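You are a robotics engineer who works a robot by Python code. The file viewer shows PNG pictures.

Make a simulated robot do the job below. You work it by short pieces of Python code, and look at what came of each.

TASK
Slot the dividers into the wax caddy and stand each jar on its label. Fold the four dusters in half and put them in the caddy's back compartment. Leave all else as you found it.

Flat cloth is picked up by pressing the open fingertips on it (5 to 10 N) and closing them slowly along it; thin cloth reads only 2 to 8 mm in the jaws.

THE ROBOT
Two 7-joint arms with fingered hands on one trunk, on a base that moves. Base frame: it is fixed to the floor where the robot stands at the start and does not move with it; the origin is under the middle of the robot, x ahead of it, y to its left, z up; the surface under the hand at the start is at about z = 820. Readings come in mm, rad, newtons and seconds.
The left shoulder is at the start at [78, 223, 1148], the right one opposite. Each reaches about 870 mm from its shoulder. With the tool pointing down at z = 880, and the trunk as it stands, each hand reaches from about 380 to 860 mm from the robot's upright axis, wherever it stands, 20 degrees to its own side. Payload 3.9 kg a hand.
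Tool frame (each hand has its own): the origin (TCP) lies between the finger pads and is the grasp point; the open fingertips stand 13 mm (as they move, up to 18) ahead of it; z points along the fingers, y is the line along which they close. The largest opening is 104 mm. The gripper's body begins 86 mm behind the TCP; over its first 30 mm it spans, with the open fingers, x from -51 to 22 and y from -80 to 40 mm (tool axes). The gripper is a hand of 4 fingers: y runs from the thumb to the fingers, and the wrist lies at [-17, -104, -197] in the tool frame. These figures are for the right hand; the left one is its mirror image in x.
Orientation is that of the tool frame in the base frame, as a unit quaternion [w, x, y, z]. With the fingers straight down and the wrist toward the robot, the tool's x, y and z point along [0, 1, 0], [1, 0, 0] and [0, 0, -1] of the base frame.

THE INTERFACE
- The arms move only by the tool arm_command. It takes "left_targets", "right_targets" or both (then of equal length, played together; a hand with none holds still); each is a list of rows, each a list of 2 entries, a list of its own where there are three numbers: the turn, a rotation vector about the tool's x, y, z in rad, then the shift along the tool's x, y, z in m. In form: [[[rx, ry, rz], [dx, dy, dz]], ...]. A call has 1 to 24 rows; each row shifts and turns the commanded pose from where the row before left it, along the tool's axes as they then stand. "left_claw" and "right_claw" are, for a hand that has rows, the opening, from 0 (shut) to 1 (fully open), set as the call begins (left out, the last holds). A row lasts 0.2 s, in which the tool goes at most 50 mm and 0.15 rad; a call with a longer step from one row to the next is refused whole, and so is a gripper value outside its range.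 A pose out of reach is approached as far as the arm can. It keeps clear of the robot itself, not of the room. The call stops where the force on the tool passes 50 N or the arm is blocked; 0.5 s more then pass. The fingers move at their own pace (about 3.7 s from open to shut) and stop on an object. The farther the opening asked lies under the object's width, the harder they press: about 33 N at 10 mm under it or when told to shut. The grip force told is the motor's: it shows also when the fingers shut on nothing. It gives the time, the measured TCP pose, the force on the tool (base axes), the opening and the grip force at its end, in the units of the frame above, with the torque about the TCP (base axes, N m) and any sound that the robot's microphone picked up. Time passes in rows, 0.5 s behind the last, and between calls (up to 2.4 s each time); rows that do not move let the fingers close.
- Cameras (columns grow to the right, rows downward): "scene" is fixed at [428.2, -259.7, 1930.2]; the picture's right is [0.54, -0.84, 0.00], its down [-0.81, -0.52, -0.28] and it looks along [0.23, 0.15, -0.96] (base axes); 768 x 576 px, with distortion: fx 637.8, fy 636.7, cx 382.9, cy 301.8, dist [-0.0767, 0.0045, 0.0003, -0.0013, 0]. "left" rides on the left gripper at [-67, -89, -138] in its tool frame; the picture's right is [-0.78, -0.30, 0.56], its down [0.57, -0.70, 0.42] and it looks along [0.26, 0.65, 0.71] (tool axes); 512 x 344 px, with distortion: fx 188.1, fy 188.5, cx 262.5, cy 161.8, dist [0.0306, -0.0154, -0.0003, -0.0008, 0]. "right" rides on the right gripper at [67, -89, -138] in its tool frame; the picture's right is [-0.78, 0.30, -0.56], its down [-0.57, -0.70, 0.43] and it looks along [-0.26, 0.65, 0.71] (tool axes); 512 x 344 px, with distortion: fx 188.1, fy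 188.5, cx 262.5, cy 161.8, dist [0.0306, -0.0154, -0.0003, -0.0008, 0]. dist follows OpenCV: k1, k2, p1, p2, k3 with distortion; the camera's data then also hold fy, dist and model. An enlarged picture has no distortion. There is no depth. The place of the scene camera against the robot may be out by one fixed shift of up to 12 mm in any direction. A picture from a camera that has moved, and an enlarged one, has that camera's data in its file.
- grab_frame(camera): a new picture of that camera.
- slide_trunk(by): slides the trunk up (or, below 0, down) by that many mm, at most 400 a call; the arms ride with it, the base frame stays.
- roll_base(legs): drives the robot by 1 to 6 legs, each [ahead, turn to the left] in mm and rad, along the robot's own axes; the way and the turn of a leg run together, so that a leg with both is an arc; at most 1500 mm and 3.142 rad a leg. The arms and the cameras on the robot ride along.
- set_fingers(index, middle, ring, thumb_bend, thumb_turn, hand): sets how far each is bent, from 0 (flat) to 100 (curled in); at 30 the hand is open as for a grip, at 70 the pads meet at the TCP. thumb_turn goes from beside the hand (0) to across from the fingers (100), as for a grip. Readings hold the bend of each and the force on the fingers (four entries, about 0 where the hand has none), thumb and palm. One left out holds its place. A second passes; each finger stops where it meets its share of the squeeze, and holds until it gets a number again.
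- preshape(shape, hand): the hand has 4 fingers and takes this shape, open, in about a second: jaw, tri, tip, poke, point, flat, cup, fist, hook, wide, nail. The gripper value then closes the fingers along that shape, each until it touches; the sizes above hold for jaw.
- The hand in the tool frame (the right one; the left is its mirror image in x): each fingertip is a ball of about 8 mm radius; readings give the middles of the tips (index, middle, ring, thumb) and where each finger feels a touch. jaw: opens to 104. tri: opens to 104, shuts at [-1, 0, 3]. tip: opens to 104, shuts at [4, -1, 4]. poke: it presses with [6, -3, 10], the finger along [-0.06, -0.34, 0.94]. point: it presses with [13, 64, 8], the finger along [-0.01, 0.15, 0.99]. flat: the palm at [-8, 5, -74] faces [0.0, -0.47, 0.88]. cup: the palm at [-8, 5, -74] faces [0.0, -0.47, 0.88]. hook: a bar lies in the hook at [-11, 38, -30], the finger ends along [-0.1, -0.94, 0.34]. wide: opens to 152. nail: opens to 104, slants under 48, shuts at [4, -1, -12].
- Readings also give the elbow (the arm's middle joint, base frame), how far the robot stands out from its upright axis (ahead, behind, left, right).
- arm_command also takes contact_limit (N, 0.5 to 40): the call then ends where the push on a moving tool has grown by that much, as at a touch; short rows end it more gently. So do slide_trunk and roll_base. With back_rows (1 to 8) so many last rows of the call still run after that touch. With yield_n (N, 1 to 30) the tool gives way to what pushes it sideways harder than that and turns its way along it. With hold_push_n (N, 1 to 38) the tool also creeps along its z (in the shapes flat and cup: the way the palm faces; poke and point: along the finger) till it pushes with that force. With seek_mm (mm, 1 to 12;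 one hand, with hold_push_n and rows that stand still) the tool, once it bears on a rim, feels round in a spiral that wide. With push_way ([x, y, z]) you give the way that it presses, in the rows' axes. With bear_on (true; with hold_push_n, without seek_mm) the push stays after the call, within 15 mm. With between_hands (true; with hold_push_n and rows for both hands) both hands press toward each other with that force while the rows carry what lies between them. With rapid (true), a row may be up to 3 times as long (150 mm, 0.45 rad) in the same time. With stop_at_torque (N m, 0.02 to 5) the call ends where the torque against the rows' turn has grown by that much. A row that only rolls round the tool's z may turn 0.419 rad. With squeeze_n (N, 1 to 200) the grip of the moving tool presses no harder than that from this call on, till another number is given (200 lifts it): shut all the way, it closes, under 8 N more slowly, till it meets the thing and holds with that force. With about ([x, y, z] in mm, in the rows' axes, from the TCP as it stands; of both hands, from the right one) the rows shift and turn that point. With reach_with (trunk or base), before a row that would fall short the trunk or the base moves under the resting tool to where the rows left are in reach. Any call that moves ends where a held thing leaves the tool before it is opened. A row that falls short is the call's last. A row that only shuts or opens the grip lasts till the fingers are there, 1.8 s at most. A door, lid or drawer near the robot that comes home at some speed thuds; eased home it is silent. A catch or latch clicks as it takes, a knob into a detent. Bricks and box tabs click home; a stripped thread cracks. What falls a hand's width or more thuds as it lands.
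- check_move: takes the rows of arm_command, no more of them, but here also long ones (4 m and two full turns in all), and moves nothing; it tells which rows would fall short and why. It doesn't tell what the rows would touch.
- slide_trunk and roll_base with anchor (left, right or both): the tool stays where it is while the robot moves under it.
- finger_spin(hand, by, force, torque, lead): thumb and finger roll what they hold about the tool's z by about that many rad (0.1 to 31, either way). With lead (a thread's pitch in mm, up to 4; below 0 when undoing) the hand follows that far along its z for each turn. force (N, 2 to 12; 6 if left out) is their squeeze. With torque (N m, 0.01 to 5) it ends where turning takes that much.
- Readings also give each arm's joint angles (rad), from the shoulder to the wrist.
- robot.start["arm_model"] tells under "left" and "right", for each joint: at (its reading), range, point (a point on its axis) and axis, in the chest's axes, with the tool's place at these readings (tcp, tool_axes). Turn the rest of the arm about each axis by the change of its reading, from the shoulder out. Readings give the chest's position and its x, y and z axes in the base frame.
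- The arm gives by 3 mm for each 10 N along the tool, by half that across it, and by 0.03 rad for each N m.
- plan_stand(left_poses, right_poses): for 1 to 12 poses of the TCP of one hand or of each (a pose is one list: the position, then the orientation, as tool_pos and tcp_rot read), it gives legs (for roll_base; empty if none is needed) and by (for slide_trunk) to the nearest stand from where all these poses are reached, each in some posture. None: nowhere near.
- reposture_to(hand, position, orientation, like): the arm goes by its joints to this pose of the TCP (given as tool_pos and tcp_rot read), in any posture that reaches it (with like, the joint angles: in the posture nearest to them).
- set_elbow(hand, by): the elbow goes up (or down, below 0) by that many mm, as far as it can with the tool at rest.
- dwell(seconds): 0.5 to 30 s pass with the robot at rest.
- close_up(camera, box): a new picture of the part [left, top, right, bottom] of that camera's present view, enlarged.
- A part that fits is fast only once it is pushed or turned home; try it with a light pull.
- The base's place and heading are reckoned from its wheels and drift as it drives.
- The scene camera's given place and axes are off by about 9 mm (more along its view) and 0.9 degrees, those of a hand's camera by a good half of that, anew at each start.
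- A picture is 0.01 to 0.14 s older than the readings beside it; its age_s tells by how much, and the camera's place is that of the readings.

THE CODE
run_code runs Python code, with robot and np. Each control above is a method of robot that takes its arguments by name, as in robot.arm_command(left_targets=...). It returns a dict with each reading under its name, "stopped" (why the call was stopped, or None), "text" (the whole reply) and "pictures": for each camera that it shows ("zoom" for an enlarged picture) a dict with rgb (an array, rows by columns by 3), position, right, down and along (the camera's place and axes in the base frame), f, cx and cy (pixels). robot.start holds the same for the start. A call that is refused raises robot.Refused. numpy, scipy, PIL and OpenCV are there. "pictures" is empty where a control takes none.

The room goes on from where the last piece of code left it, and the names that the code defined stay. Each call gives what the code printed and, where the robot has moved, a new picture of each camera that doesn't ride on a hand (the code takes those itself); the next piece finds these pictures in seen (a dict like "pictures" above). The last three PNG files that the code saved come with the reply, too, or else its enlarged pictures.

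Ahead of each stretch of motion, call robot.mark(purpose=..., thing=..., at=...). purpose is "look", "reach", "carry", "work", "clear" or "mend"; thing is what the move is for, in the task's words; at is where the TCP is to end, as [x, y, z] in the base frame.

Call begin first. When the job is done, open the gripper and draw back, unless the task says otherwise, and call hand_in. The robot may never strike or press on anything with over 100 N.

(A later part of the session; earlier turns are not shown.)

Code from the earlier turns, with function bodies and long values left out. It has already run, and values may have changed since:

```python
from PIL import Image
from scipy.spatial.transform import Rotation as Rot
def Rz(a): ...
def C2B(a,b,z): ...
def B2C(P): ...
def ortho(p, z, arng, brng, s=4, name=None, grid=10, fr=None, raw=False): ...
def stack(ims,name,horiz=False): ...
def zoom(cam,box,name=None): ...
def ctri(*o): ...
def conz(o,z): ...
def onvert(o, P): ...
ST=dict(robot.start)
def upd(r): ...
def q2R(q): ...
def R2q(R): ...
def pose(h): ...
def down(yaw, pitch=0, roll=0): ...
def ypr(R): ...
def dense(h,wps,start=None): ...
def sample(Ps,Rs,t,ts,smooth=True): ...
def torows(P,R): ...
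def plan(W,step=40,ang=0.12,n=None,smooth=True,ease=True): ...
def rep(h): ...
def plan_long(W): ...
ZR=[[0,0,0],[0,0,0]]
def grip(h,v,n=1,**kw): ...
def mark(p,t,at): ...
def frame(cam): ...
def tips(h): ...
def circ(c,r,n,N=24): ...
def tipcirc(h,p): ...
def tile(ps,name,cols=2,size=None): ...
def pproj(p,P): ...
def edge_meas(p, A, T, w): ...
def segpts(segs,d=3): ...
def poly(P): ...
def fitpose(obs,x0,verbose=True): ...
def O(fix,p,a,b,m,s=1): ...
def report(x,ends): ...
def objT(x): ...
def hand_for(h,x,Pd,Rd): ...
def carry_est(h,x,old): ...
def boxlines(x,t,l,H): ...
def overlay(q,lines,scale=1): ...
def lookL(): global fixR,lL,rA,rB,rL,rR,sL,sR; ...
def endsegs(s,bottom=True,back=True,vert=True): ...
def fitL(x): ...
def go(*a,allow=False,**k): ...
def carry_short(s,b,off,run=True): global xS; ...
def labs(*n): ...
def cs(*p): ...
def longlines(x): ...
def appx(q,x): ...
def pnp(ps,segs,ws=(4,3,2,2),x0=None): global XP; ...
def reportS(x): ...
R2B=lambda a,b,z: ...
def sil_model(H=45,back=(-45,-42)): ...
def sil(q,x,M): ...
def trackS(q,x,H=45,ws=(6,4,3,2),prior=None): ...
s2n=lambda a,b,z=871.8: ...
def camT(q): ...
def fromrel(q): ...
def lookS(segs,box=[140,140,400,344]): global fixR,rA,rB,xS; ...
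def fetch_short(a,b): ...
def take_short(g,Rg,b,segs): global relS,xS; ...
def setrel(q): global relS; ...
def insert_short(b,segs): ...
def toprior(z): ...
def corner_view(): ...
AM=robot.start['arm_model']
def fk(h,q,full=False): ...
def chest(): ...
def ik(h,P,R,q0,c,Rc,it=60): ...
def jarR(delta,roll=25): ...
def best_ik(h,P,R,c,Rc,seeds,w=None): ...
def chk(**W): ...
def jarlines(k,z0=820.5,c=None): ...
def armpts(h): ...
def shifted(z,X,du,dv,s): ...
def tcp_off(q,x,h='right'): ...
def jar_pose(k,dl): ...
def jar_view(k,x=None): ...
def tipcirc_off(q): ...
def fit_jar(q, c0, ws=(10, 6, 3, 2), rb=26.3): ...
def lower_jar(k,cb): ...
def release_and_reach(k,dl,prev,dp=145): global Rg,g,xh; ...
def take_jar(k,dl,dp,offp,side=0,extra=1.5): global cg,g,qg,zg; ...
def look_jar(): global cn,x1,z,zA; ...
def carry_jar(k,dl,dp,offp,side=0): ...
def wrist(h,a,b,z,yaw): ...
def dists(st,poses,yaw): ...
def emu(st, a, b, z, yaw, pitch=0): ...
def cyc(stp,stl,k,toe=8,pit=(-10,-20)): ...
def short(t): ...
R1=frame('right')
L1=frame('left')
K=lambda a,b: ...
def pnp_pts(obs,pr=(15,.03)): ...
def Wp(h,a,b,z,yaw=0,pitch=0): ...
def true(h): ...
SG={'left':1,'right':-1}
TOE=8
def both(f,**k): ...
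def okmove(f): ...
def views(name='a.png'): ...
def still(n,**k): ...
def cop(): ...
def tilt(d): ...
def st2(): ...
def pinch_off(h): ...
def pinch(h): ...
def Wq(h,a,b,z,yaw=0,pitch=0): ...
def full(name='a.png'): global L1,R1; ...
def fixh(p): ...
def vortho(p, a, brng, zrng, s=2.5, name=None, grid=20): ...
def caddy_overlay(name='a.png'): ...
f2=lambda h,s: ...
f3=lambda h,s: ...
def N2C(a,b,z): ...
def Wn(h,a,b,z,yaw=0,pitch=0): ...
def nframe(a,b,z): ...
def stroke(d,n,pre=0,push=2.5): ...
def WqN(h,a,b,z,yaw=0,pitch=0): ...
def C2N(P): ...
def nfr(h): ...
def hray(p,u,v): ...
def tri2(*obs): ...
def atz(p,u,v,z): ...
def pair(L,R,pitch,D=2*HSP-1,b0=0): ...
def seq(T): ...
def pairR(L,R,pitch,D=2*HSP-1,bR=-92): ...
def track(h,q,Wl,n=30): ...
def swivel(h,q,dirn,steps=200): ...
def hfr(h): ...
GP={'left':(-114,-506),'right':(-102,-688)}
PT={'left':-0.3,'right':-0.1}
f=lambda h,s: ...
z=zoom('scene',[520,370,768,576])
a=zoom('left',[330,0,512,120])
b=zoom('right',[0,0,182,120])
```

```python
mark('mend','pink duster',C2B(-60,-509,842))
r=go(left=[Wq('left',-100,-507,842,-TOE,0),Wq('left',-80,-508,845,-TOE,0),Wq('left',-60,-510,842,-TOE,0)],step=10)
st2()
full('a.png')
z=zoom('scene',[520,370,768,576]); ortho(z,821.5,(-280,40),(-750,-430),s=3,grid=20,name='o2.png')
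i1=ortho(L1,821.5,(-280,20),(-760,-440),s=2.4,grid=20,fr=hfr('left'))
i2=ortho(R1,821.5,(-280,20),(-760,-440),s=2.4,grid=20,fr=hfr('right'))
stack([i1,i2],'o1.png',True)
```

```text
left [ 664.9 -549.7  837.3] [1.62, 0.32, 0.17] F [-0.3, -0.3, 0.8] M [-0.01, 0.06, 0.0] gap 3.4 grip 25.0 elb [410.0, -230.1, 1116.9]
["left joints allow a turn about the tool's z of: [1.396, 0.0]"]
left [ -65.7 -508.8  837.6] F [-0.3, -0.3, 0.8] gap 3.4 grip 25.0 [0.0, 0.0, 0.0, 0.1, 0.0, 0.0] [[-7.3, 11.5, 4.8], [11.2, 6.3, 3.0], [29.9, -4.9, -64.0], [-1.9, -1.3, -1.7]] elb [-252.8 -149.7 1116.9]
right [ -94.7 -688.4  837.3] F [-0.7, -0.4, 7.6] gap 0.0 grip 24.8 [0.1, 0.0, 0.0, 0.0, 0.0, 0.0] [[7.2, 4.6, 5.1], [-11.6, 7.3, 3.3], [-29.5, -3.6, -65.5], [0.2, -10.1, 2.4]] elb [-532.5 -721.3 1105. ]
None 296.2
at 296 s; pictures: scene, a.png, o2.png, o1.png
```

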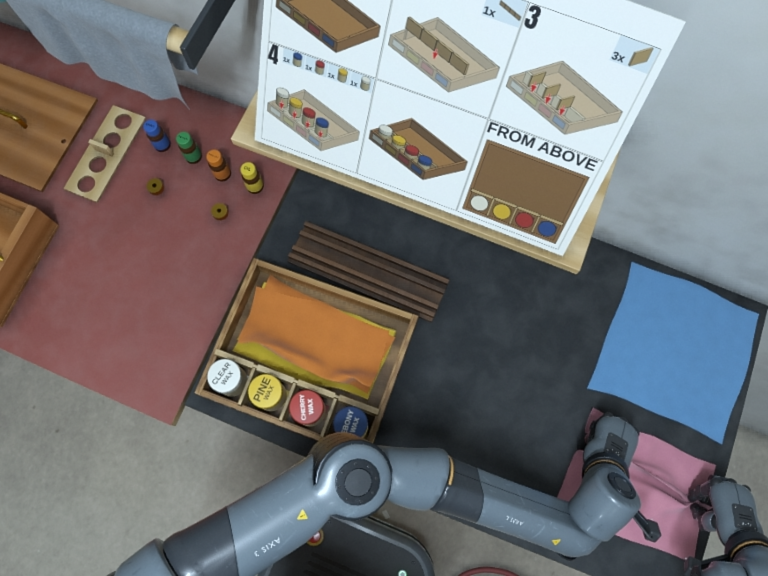

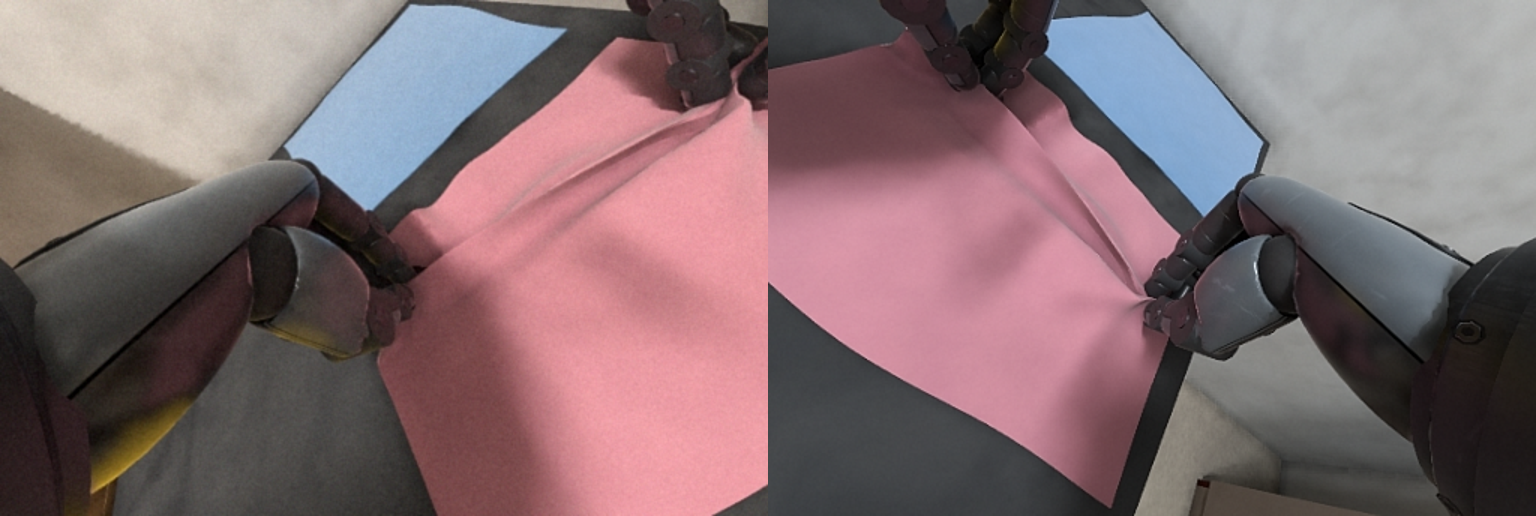

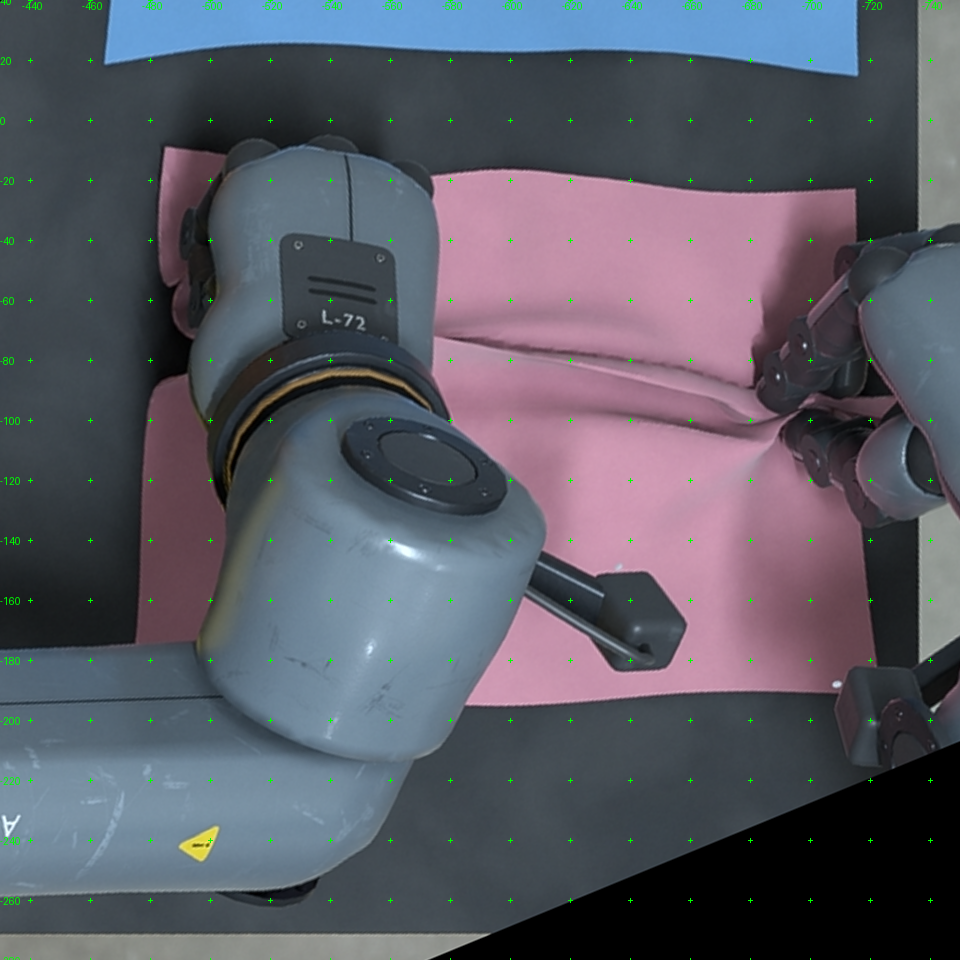

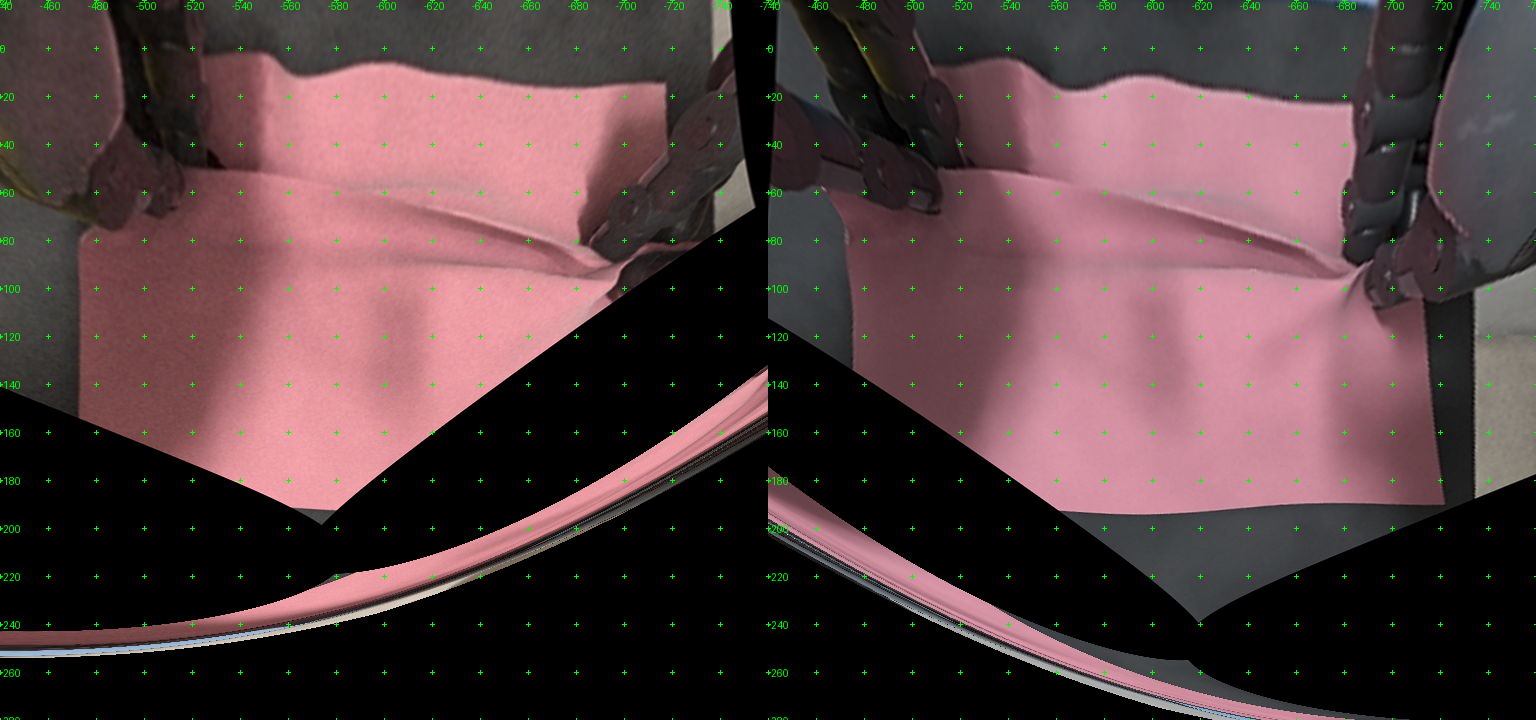

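```python
P=true('left')
r=go(left=[Wp('left',P[0]-2,P[1],836,-TOE,0.3)],n=2,lc=0.38)
r=go(left=[Wp('left',-72,-508,850,-TOE,1),Wp('left',-80,-507,849,-TOE,1.5),Wp('left',-80,-507,838,-TOE,1.5)],n=6)
r=upd(robot.arm_command(left_targets=[ZR]*5,hold_push_n=7)); st2(); cop()
print([np.degrees(pose(h)[1][2,1]).round(2) for h in SG])
def pinkviews(ar=(-280,20),br=(-760,-440)):
    full('a.png')
    i1=ortho(L1,821.5,ar,br,s=2.4,grid=20,fr=hfr('left'))
    i2=ortho(R1,821.5,ar,br,s=2.4,grid=20,fr=hfr('right'))
    stack([i1,i2],'o1.png',True)
    a=zoom('left',[330,0,512,120]);b=zoom('right',[0,0,182,120])
    stack([Image.fromarray(p['rgb']).resize((768,516),Image.BICUBIC) for p in(a,b)],'z1.png',True)
pinkviews((-220,20))
```

```text
left [ 663.4 -550.   836. ] [2.11, 0.16, 0.17] F [0.7, 0.2, 0.3] M [-0.02, 0.12, -0.02] gap 38.1 grip 0.0 elb [408.9, -231.0, 1115.9]
["left joints allow a turn about the tool's z of: [1.047, 0.0]"]
left [ 649.4 -550.4  837.2] [2.19, -1.78, -0.2] F [0.3, 0.0, 0.2] M [0.01, 0.06, 0.01] gap 40.6 grip 0.0 elb [413.9, -220.9, 1120.9]
["left joints allow a turn about the tool's z of: [1.047, 0.0]"]
left [ -80.9 -507.3  834.1] F [0.1, -0.1, 7.7] gap 40.9 grip 0.1 [0.0, 0.0, 0.0, 0.0, 0.1, 0.0] [[-8.4, 28.1, 3.8], [11.5, 27.3, 4.3], [30.1, -7.0, -53.3], [0.0, -29.3, 3.0]] elb [-248.6 -143.2 1118.2]
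right [ -94.6 -688.6  837.3] F [-1.2, -0.5, 7.5] gap 0.0 grip 24.9 [0.0, 0.0, 0.0, 0.0, 0.0, 0.0] [[7.2, 4.6, 5.1], [-11.5, 6.0, 3.4], [-29.5, -3.6, -65.5], [0.2, -10.1, 2.4]] elb [-532.5 -721.3 1105. ]
None 299.8
left F tool [-0.1  0.3 -7.7] M [270.1   0.2 -11.3] centre of pressure y -35.6 x 0.3
right F tool [-0.1 -1.2 -7.5] M [ -6.8 114.1 -39.1] centre of pressure y 2.9 x 15.3
[np.float64(1.7), np.float64(0.44)]
at 300 s; pictures: scene, a.png, o1.png, z1.png
```

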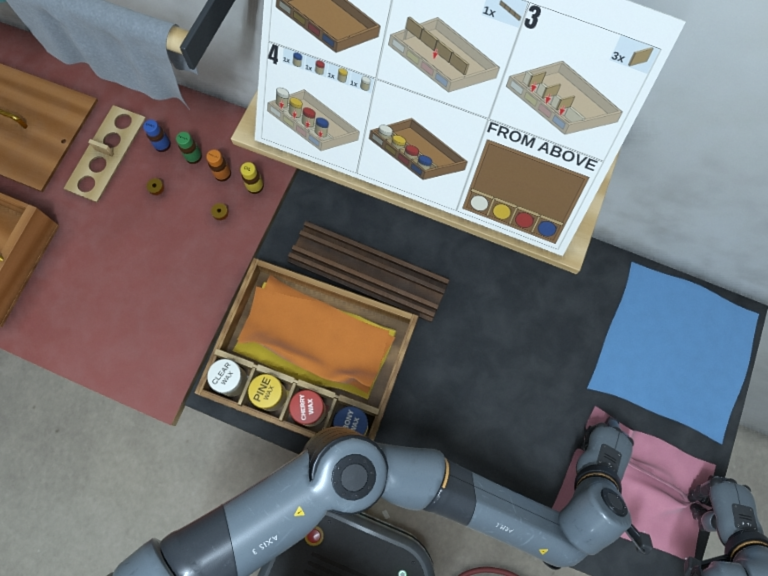

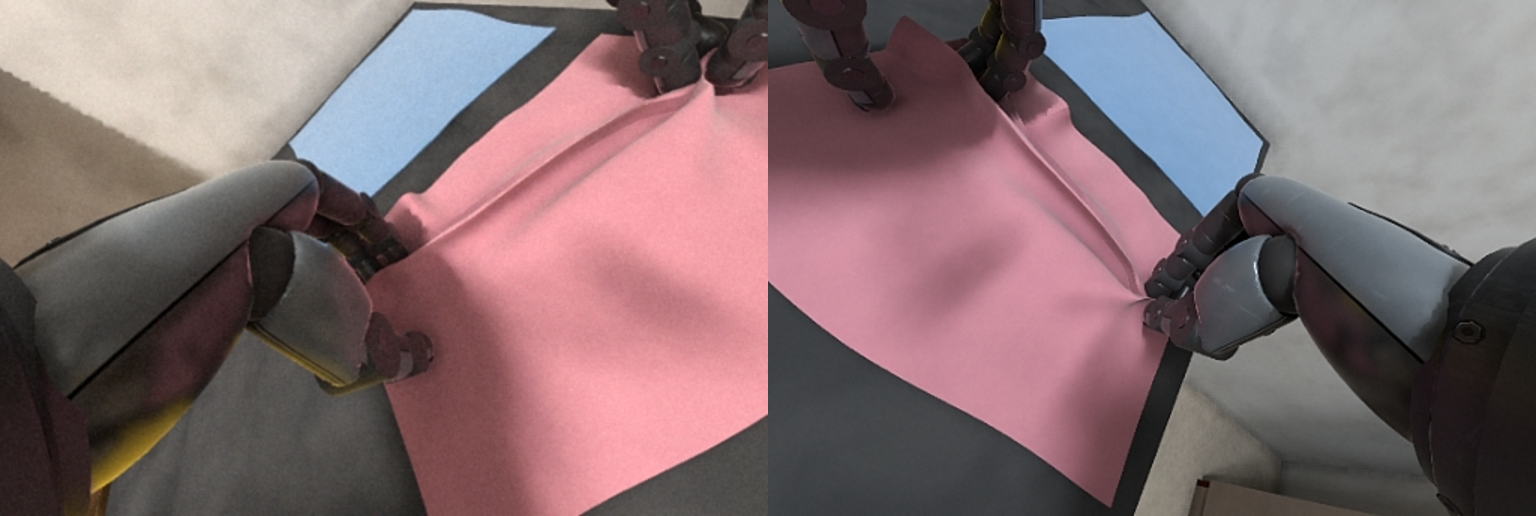

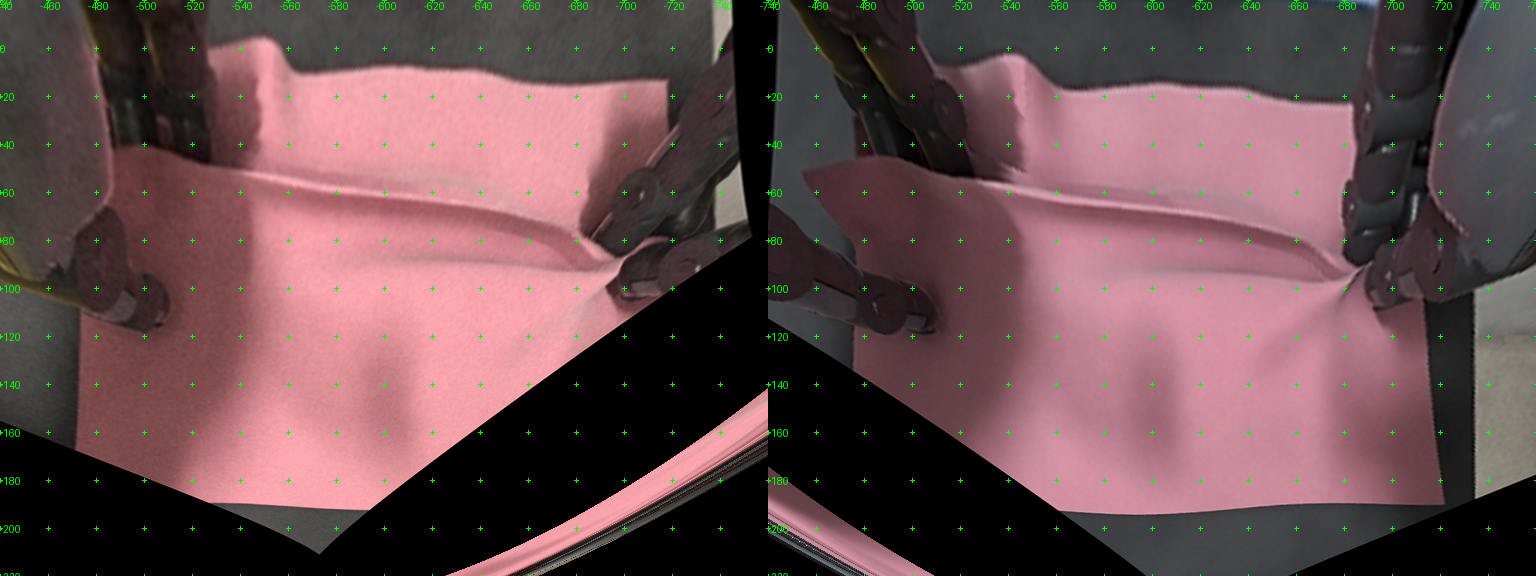

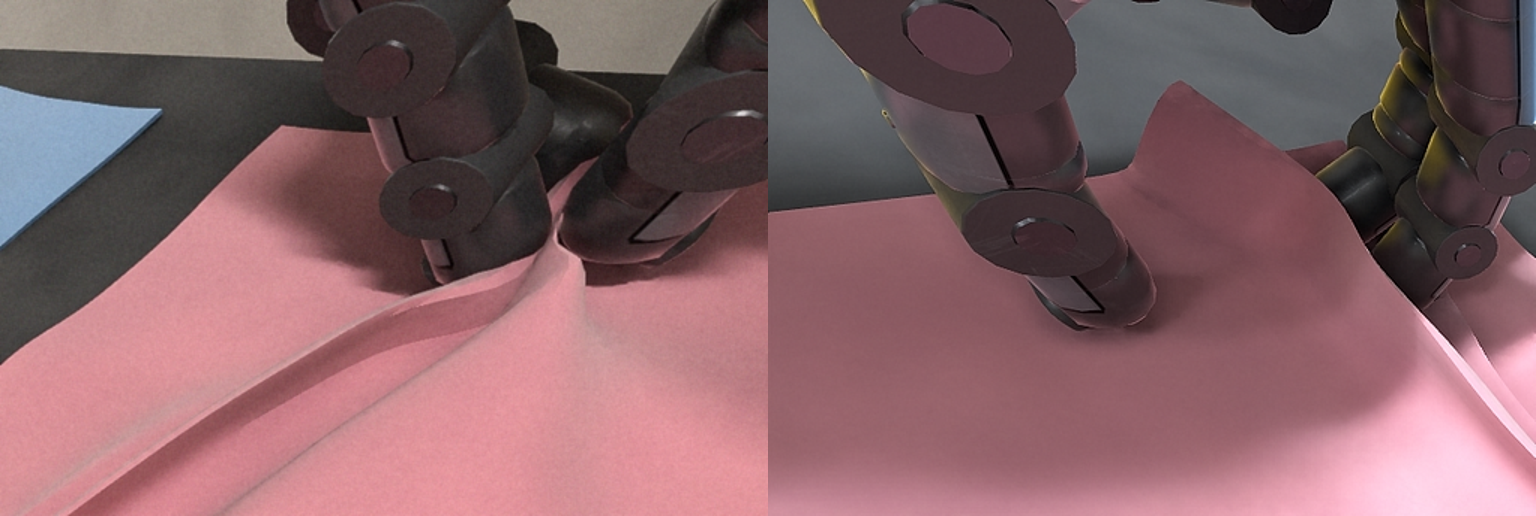

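```python
mark('work','pink duster',C2B(-81,-507,834))
r=upd(robot.arm_command(left_targets=[ZR]*9,left_claw=0,hold_push_n=7,squeeze_n=25)); st2(); cop()
for h in SG: print(h,pinch(h))
pinkviews((-220,20))
```

```text
left [ -81.4 -508.3  833.7] F [-0.9, -1.7, 7.0] gap 0.0 grip 25.8 [0.1, 0.0, 0.0, 0.0, 0.1, 0.0] [[-6.8, -0.4, 3.1], [11.8, -2.9, 1.8], [31.1, -4.2, -65.0], [0.7, -14.8, 2.0]] elb [-248.4 -143.4 1117. ]
right [ -94.8 -688.7  837.4] F [-1.4, -0.3, 6.9] gap 0.0 grip 24.9 [0.0, 0.0, 0.0, 0.1, 0.1, 0.1] [[7.2, 4.6, 5.1], [-11.5, 6.0, 3.4], [-29.5, -3.6, -65.5], [0.2, -10.1, 2.4]] elb [-532.5 -721.3 1105. ]
None 303.9
left F tool [-1.7 -0.7 -7. ] M [170.   -2.5 -41.2] centre of pressure y -23.0 x 2.6
right F tool [ 0.2 -1.4 -6.9] M [-79.5 110.6 -29.1] centre of pressure y 13.8 x 15.7
left [ -89.6 -507.2  833.4]
right [ -97.2 -689.1  837.4]
at 304 s; pictures: scene, a.png, o1.png, z1.png
```

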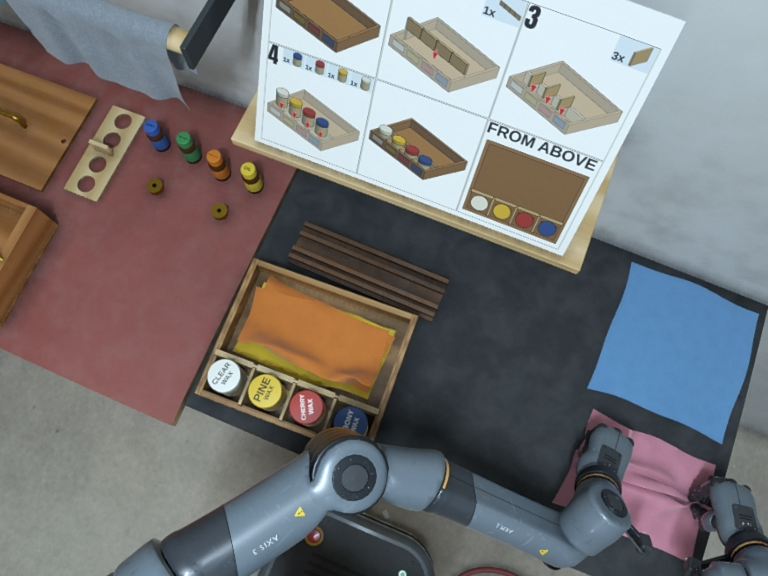

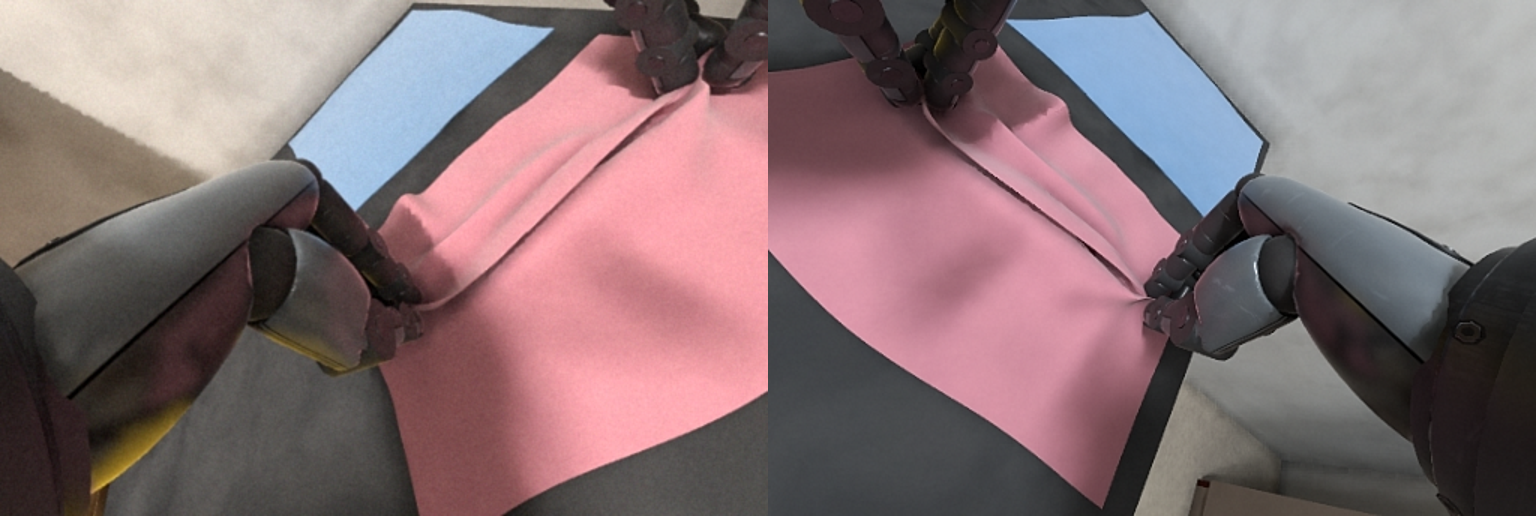

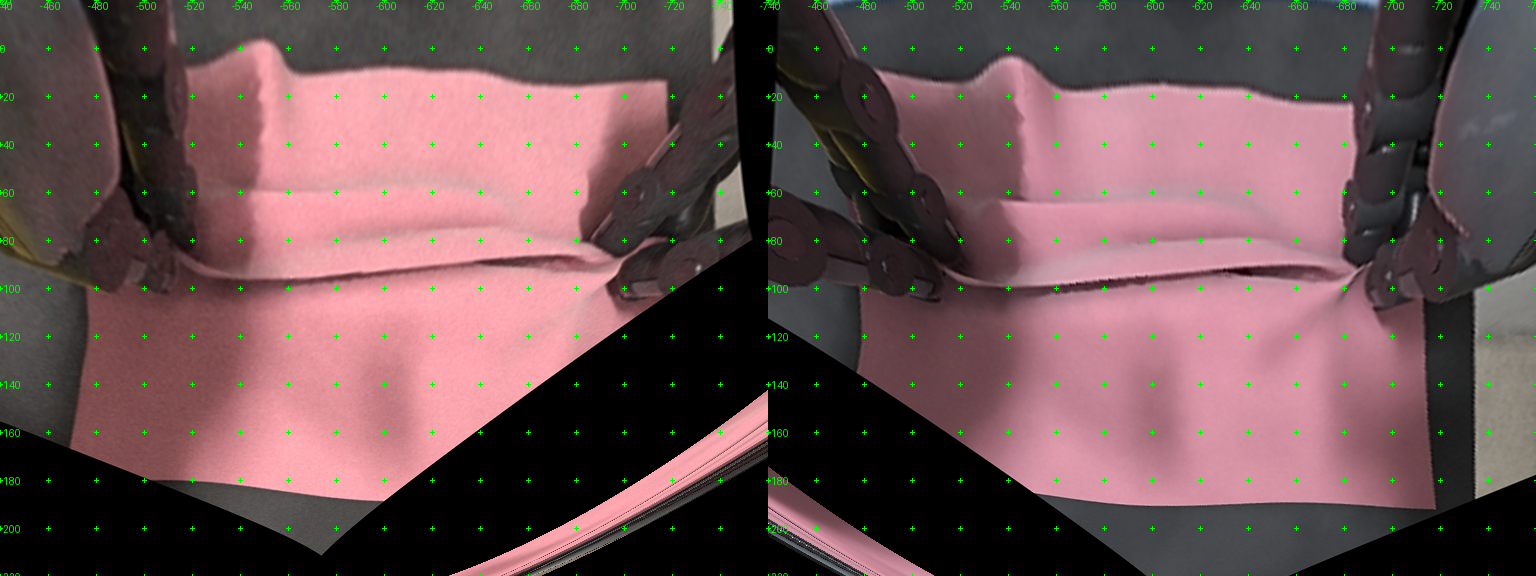

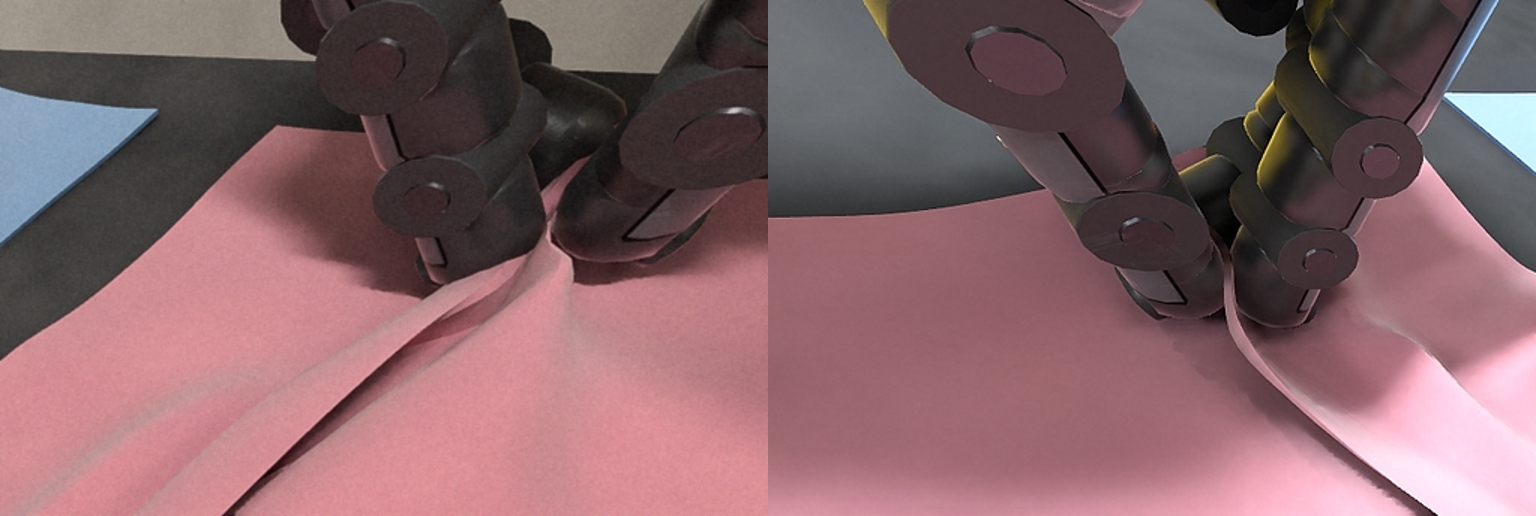

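```python
PP={h:pinch(h) for h in SG}; HSP=np.linalg.norm((PP['left']-PP['right'])[:2])/2; am=(PP['left'][0]+PP['right'][0])/2; bm=(PP['left'][1]+PP['right'][1])/2
print(PP,HSP,am,bm)
f=lambda h,s:[Wq(h,PP[h][0],PP[h][1],852,-s*TOE,0),Wq(h,am,bm+s*HSP,900,-s*TOE,0),Wq(h,am,bm+15+s*HSP,955,-s*TOE,0),Wq(h,am-5,bm+110+s*HSP,1005,-s*TOE,0),Wq(h,-100,-230+s*HSP,1015,-s*TOE+1,0),WqN(h,-112,s*HSP,1005,-s*TOE,0)]
okmove(f)
mark('carry','pink duster',C2B(*N2C(-112,0,1005)))
r=both(f,step=28)
full('a.png'); st2()
z=zoom('scene',[170,230,470,480],'z1.png')
```

```text
{'left': array([ -89.6, -507.2,  833.4]), 'right': array([ -97.2, -689.1,  837.4])} 91.01311501922758 -93.37254963151722 -598.1273244964647
21 rows: every row is in reach
left fingertips at the last pose, as now bent (base frame): [[528.0, 27.0, 1001.0], [525.0, 45.0, 1002.0], [522.0, 63.0, 1069.0], [514.0, 33.0, 1002.0]]
right fingertips at the last pose, as now bent (base frame): [[570.0, -136.0, 996.0], [578.0, -152.0, 998.0], [575.0, -173.0, 1066.0], [558.0, -146.0, 999.0]]
left [ 559.5 -120.7 1012.5] [3.4, -0.24, -0.09] F [2.3, -8.8, -0.6] M [-0.01, 0.0, 0.14] gap 0.0 grip 25.0 elb [220.1, 150.1, 1247.1]
right [ 593.  -311.8 1012.9] [19.22, 0.11, 0.35] F [-2.5, 8.6, -0.2] M [0.1, -0.07, -0.03] gap 0.0 grip 25.1 elb [401.0, -692.0, 1289.2]
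['right hand out of reach, approached as far as the arm can: row 7 (row 7: joint 1, 2 at its end (1 is at the shoulder); short by 18.0 mm and 0.0 rad)', "left joints allow a turn about the tool's z of: [4.014, -1.745]", "right joints allow a turn about the tool's z of: [0.0, -1.047]"]
Traceback (most recent call last):
  File "code134", line 6, in <module>
    r=both(f,step=28)
  File "code84", line 7, in both
    def both(f,**k): return go(left=f('left',1),right=f('right',-1),**k)
                            ~~^^^^^^^^^^^^^^^^^^^^^^^^^^^^^^^^^^^^^^^^^^
  File "code25", line 6, in go
    if 'out of reach' in r['text'] or (r['stopped'] and 'contact_limit' not in k): raise RuntimeError('move fell short / stopped')
                                                                                   ^^^^^^^^^^^^^^^^^^^^^^^^^^^^^^^^^^^^^^^^^^^^^^^
RuntimeError: move fell short / stopped
at 310 s; pictures: scene
```

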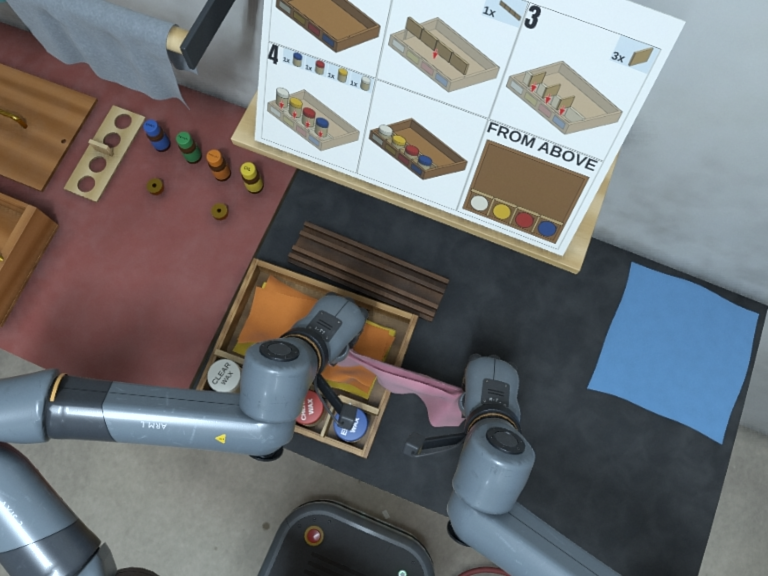

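```python
st2(); print(ST['right_joint angles'],AM['right']['range']); print(ST['left_joint angles'],ST['chest position'],ST['trunk travel left (down, up)'])
for h in SG: print(h,pinch(h))
full('a.png')
z=zoom('scene',[300,300,540,480],'z1.png')
```

```text
left [ -94.1  -68.  1012.8] F [2.3, -8.8, -0.6] gap 0.0 grip 25.0 [0.1, 0.0, 0.0, 0.1, 0.0, 0.0] [[-6.8, -0.4, 3.1], [11.8, -2.9, 1.8], [31.1, -4.2, -65.0], [-0.2, -14.2, 1.8]] elb [-373.1  257.9 1247.1]
right [ -95.8 -260.6 1010.9] F [-2.5, 8.6, -0.2] gap 0.0 grip 25.1 [0.0, 0.1, 0.1, 0.0, 0.0, 0.0] [[7.1, 5.4, 5.3], [-10.8, 4.7, 1.6], [-29.5, -3.6, -65.5], [0.2, -10.1, 2.4]] elb [-342.7 -602.9 1289.2]
None 310.1
[-1.169, 2.566, 1.354, 2.255, 1.204, -1.023, 1.485] [[-1.15192, 2.96706], [-0.40143, 2.56563], [-2.56563, 2.56563], [0.03491, 2.51327], [-2.86234, 2.86234], [-2.00713, 2.00713], [-3.00197, 3.00197]]
[1.587, 1.552, -1.499, 2.494, 1.089, -1.114, 1.353] [92.5, -347.8, 1144.9] [-597.0, 343.0]
left [-102.   -67.  1012.8]
right [ -98.3 -261.  1010.9]
at 312 s; pictures: a.png, z1.png
```

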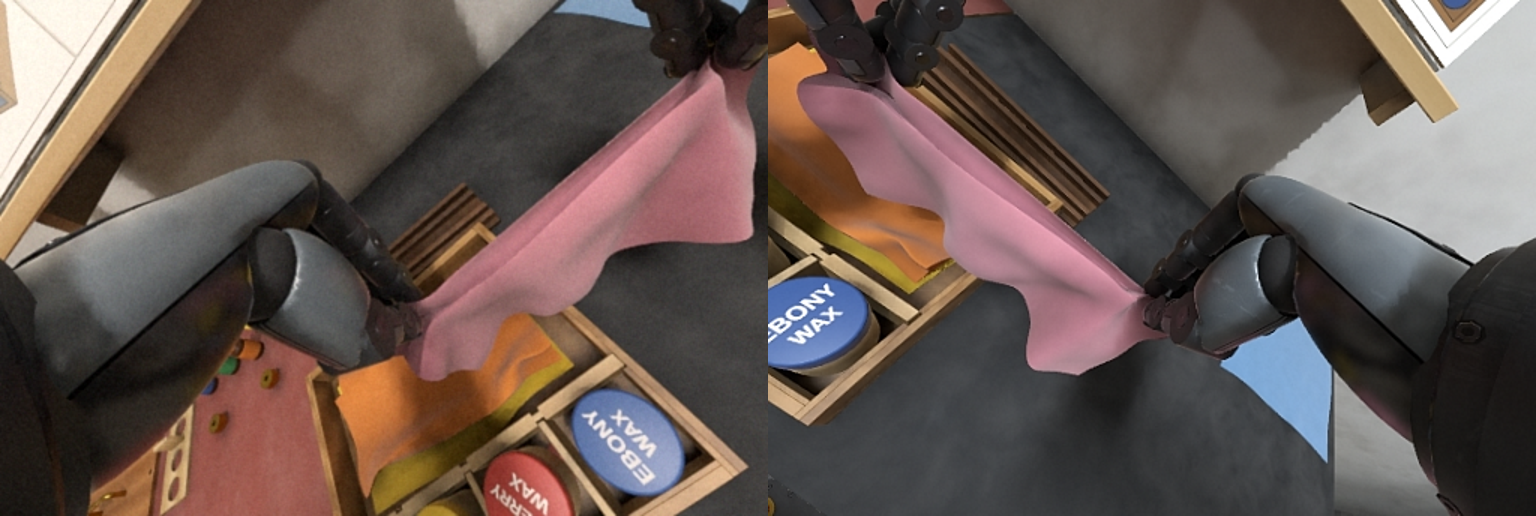

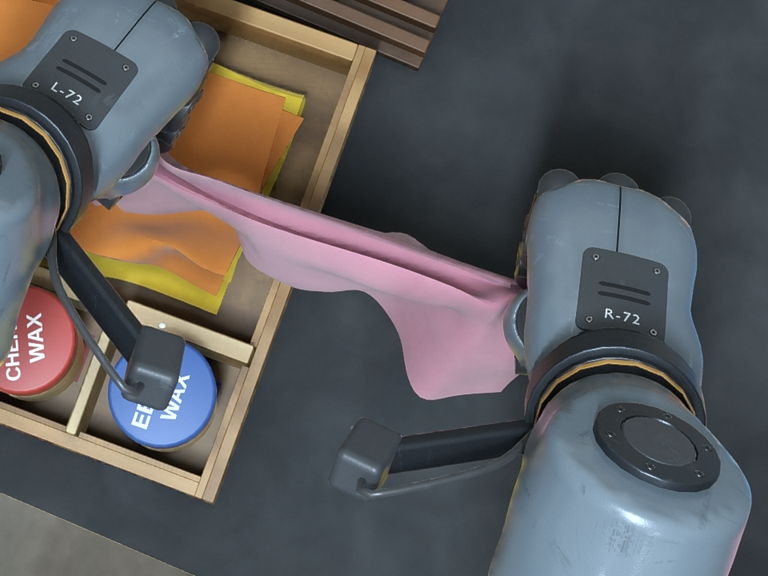

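```python
r=robot.check_move(left_targets=[ZR],right_targets=[ZR]); print(r['text'])
for h in SG:
    P,R=pose(h); print(h,np.round(P+np.array(ST[h+'_fingertips'])@R.T))
q0=np.array(ST['right_joint angles'])
def swivel2(h,q,dirn,steps=500,lim=False):
    c,Rc=chest();q=np.array(q,float);Pt,Rt=fk(h,q)[:2];rg=np.array(AM[h]['range']);res=[];nprev=None
    for i in range(steps):
        p,r,pts,ax=fk(h,q,True);J=np.vstack([np.cross(ax,p-pts).T/1000,ax.T]);nv=np.linalg.svd(J)[2][-1]
        if nprev is None: nv=nv*np.sign(nv[0])*dirn
        elif nv@nprev<0: nv=-nv
        nprev=nv;e=np.r_[(Pt-p)/1000,Rot.from_matrix(Rt@r.T).as_rotvec()];q=q+0.02*nv+np.linalg.pinv(J)@e
        res.append((q.copy(),B2C(c+Rc@pts[3]),bool((q<rg[:,0]).any() or (q>rg[:,1]).any())))
    return res
np.set_printoptions(precision=2,suppress=True)
for d in (1,-1):
    print('dir',d)
    for q_,e,bad in swivel2('right',q0,d,120)[::10]: print(np.round(q_,2),np.round(e),bad)
```

```text
every row is in reach
left fingertips at the last pose, as now bent (base frame): [[560.0, -127.0, 1009.0], [557.0, -109.0, 1010.0], [555.0, -91.0, 1077.0], [546.0, -121.0, 1010.0]]
right fingertips at the last pose, as now bent (base frame): [[598.0, -309.0, 1006.0], [603.0, -326.0, 1009.0], [601.0, -347.0, 1076.0], [585.0, -320.0, 1009.0]]
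left [[ 560. -128. 1009.]
 [ 556. -109. 1011.]
 [ 553.  -90. 1077.]
 [ 545. -122. 1011.]]
right [[ 596. -303. 1008.]
 [ 601. -320. 1011.]
 [ 600. -341. 1078.]
 [ 583. -315. 1011.]]
dir 1
[-1.16  2.57  1.34  2.26  1.21 -1.02  1.49] [-344. -602. 1289.] True
[-1.02  2.59  1.22  2.26  1.25 -0.95  1.51] [-350. -594. 1308.] True
[-0.89  2.61  1.1   2.27  1.29 -0.87  1.54] [-357. -582. 1327.] True
[-0.77  2.66  0.98  2.27  1.33 -0.8   1.56] [-366. -569. 1346.] True
[-0.64  2.71  0.87  2.28  1.37 -0.71  1.59] [-376. -552. 1365.] True
[-0.53  2.78  0.77  2.29  1.42 -0.61  1.61] [-387. -531. 1382.] True
[-0.43  2.86  0.67  2.29  1.47 -0.51  1.64] [-399. -507. 1398.] True
[-0.33  2.96  0.59  2.3   1.52 -0.4   1.65] [-413. -479. 1411.] True
[-0.25  3.07  0.53  2.3   1.59 -0.29  1.66] [-427. -447. 1420.] True
[-0.19  3.18  0.48  2.31  1.69 -0.19  1.63] [-441. -415. 1424.] True
[-0.15  3.26  0.46  2.3   1.83 -0.12  1.55] [-451. -391. 1424.] True
[-0.13  3.3   0.47  2.3   1.99 -0.1   1.44] [-456. -377. 1423.] True
dir -1
[-1.18  2.56  1.37  2.25  1.2  -1.03  1.48] [-344. -602. 1289.] True
[-1.32  2.56  1.49  2.25  1.16 -1.1   1.46] [-338. -610. 1270.] True
[-1.45  2.56  1.61  2.25  1.12 -1.16  1.43] [-333. -615. 1250.] True
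[-1.58  2.58  1.74  2.25  1.07 -1.22  1.4 ] [-329. -619. 1229.] True
[-1.71  2.6   1.86  2.25  1.03 -1.29  1.36] [-325. -621. 1206.] True
[-1.84  2.64  1.97  2.25  0.98 -1.36  1.32] [-322. -621. 1182.] True
[-1.96  2.69  2.09  2.24  0.92 -1.43  1.28] [-320. -618. 1157.] True
[-2.08  2.76  2.19  2.24  0.86 -1.5   1.23] [-319. -613. 1129.] True
[-2.18  2.84  2.28  2.24  0.79 -1.58  1.17] [-319. -603. 1100.] True
[-2.28  2.93  2.37  2.24  0.72 -1.65  1.1 ] [-321. -590. 1070.] True
[-2.36  3.03  2.44  2.23  0.63 -1.72  1.02] [-324. -573. 1042.] True
[-2.43  3.13  2.5   2.22  0.54 -1.79  0.94] [-329. -551. 1015.] True
at 312 s; pictures: scene
```

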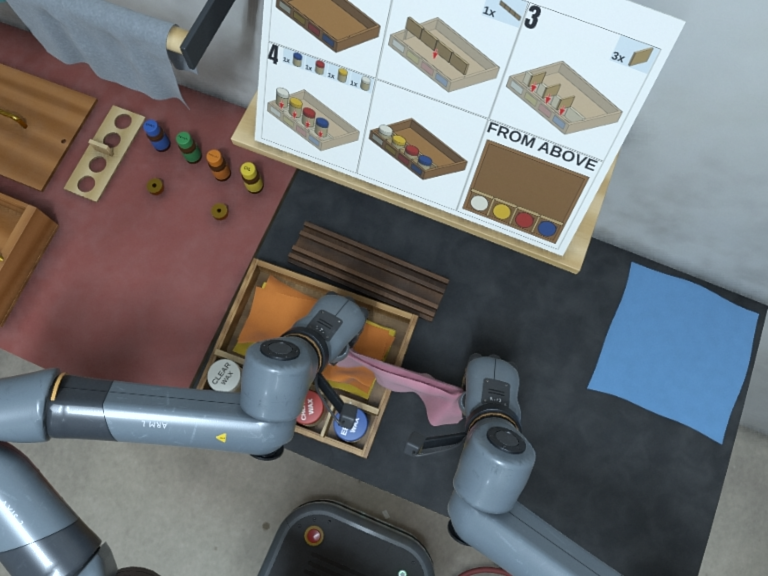

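```python
for zt,bt in ((935,-520),(935,-560),(935,-600),(935,-650)):
    Wl=[Wp('right',-100,-400,990,TOE,0),Wp('right',-110,bt+50,zt+15,TOE,0),Wp('right',-115,bt,zt,TOE,0),Wp('right',-112,-400,zt,TOE,0),Wp('right',-105,-250,990,TOE,0),Wp('right',-105,-90,990,TOE,0)]
    print(zt,bt)
    for q,pts,ax in track('right',q0,Wl,60): print('  ',np.round(q,2),np.round(pts[3]))
```

```text
935 -520
   [-1.24  2.16  1.23  2.37  1.13 -0.9   1.21] [-433. -680. 1263.]
   [-1.33  1.99  1.13  2.37  1.02 -0.76  1.09] [-478. -700. 1246.]
   [-1.37  1.89  1.09  2.33  1.05 -0.68  0.94] [-506. -706. 1239.]
   [-1.35  2.18  1.13  2.39  0.87 -0.82  1.37] [-425. -680. 1252.]
   [-1.2   2.61  1.34  2.27  1.12 -1.04  1.58] [-333. -594. 1284.]
   [-1.15  3.14  1.45  1.92  1.24 -1.15  1.72] [-275. -454. 1281.]
935 -560
   [-1.24  2.16  1.23  2.37  1.13 -0.9   1.21] [-433. -680. 1263.]
   [-1.34  1.9   1.12  2.34  1.1  -0.72  0.93] [-501. -705. 1241.]
   [-1.37  1.82  1.09  2.28  1.16 -0.64  0.77] [-524. -709. 1236.]
   [-1.34  2.18  1.13  2.39  0.87 -0.82  1.37] [-424. -680. 1252.]
   [-1.2   2.61  1.33  2.27  1.12 -1.04  1.58] [-333. -594. 1284.]
   [-1.15  3.14  1.45  1.92  1.24 -1.15  1.72] [-275. -454. 1282.]
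935 -600
   [-1.24  2.16  1.23  2.37  1.13 -0.9   1.21] [-433. -680. 1263.]
   [-1.35  1.84  1.12  2.29  1.2  -0.69  0.77] [-520. -708. 1238.]
   [-1.38  1.78  1.09  2.21  1.29 -0.62  0.59] [-537. -710. 1234.]
   [-1.34  2.18  1.12  2.39  0.87 -0.82  1.37] [-424. -680. 1253.]
   [-1.19  2.61  1.33  2.27  1.12 -1.04  1.59] [-333. -593. 1285.]
   [-1.15  3.14  1.45  1.92  1.24 -1.15  1.72] [-275. -454. 1282.]
935 -650
   [-1.24  2.16  1.23  2.37  1.13 -0.9   1.21] [-433. -680. 1263.]
   [-1.35  1.78  1.12  2.2   1.35 -0.66  0.55] [-536. -710. 1234.]
   [-1.37  1.75  1.09  2.1   1.47 -0.6   0.35] [-545. -710. 1232.]
   [-1.33  2.18  1.12  2.39  0.87 -0.82  1.37] [-424. -680. 1253.]
   [-1.19  2.61  1.33  2.27  1.13 -1.04  1.59] [-333. -593. 1285.]
   [-1.15  3.14  1.44  1.92  1.25 -1.14  1.72] [-275. -453. 1283.]
at 312 s; pictures: none, as the robot has not moved
```

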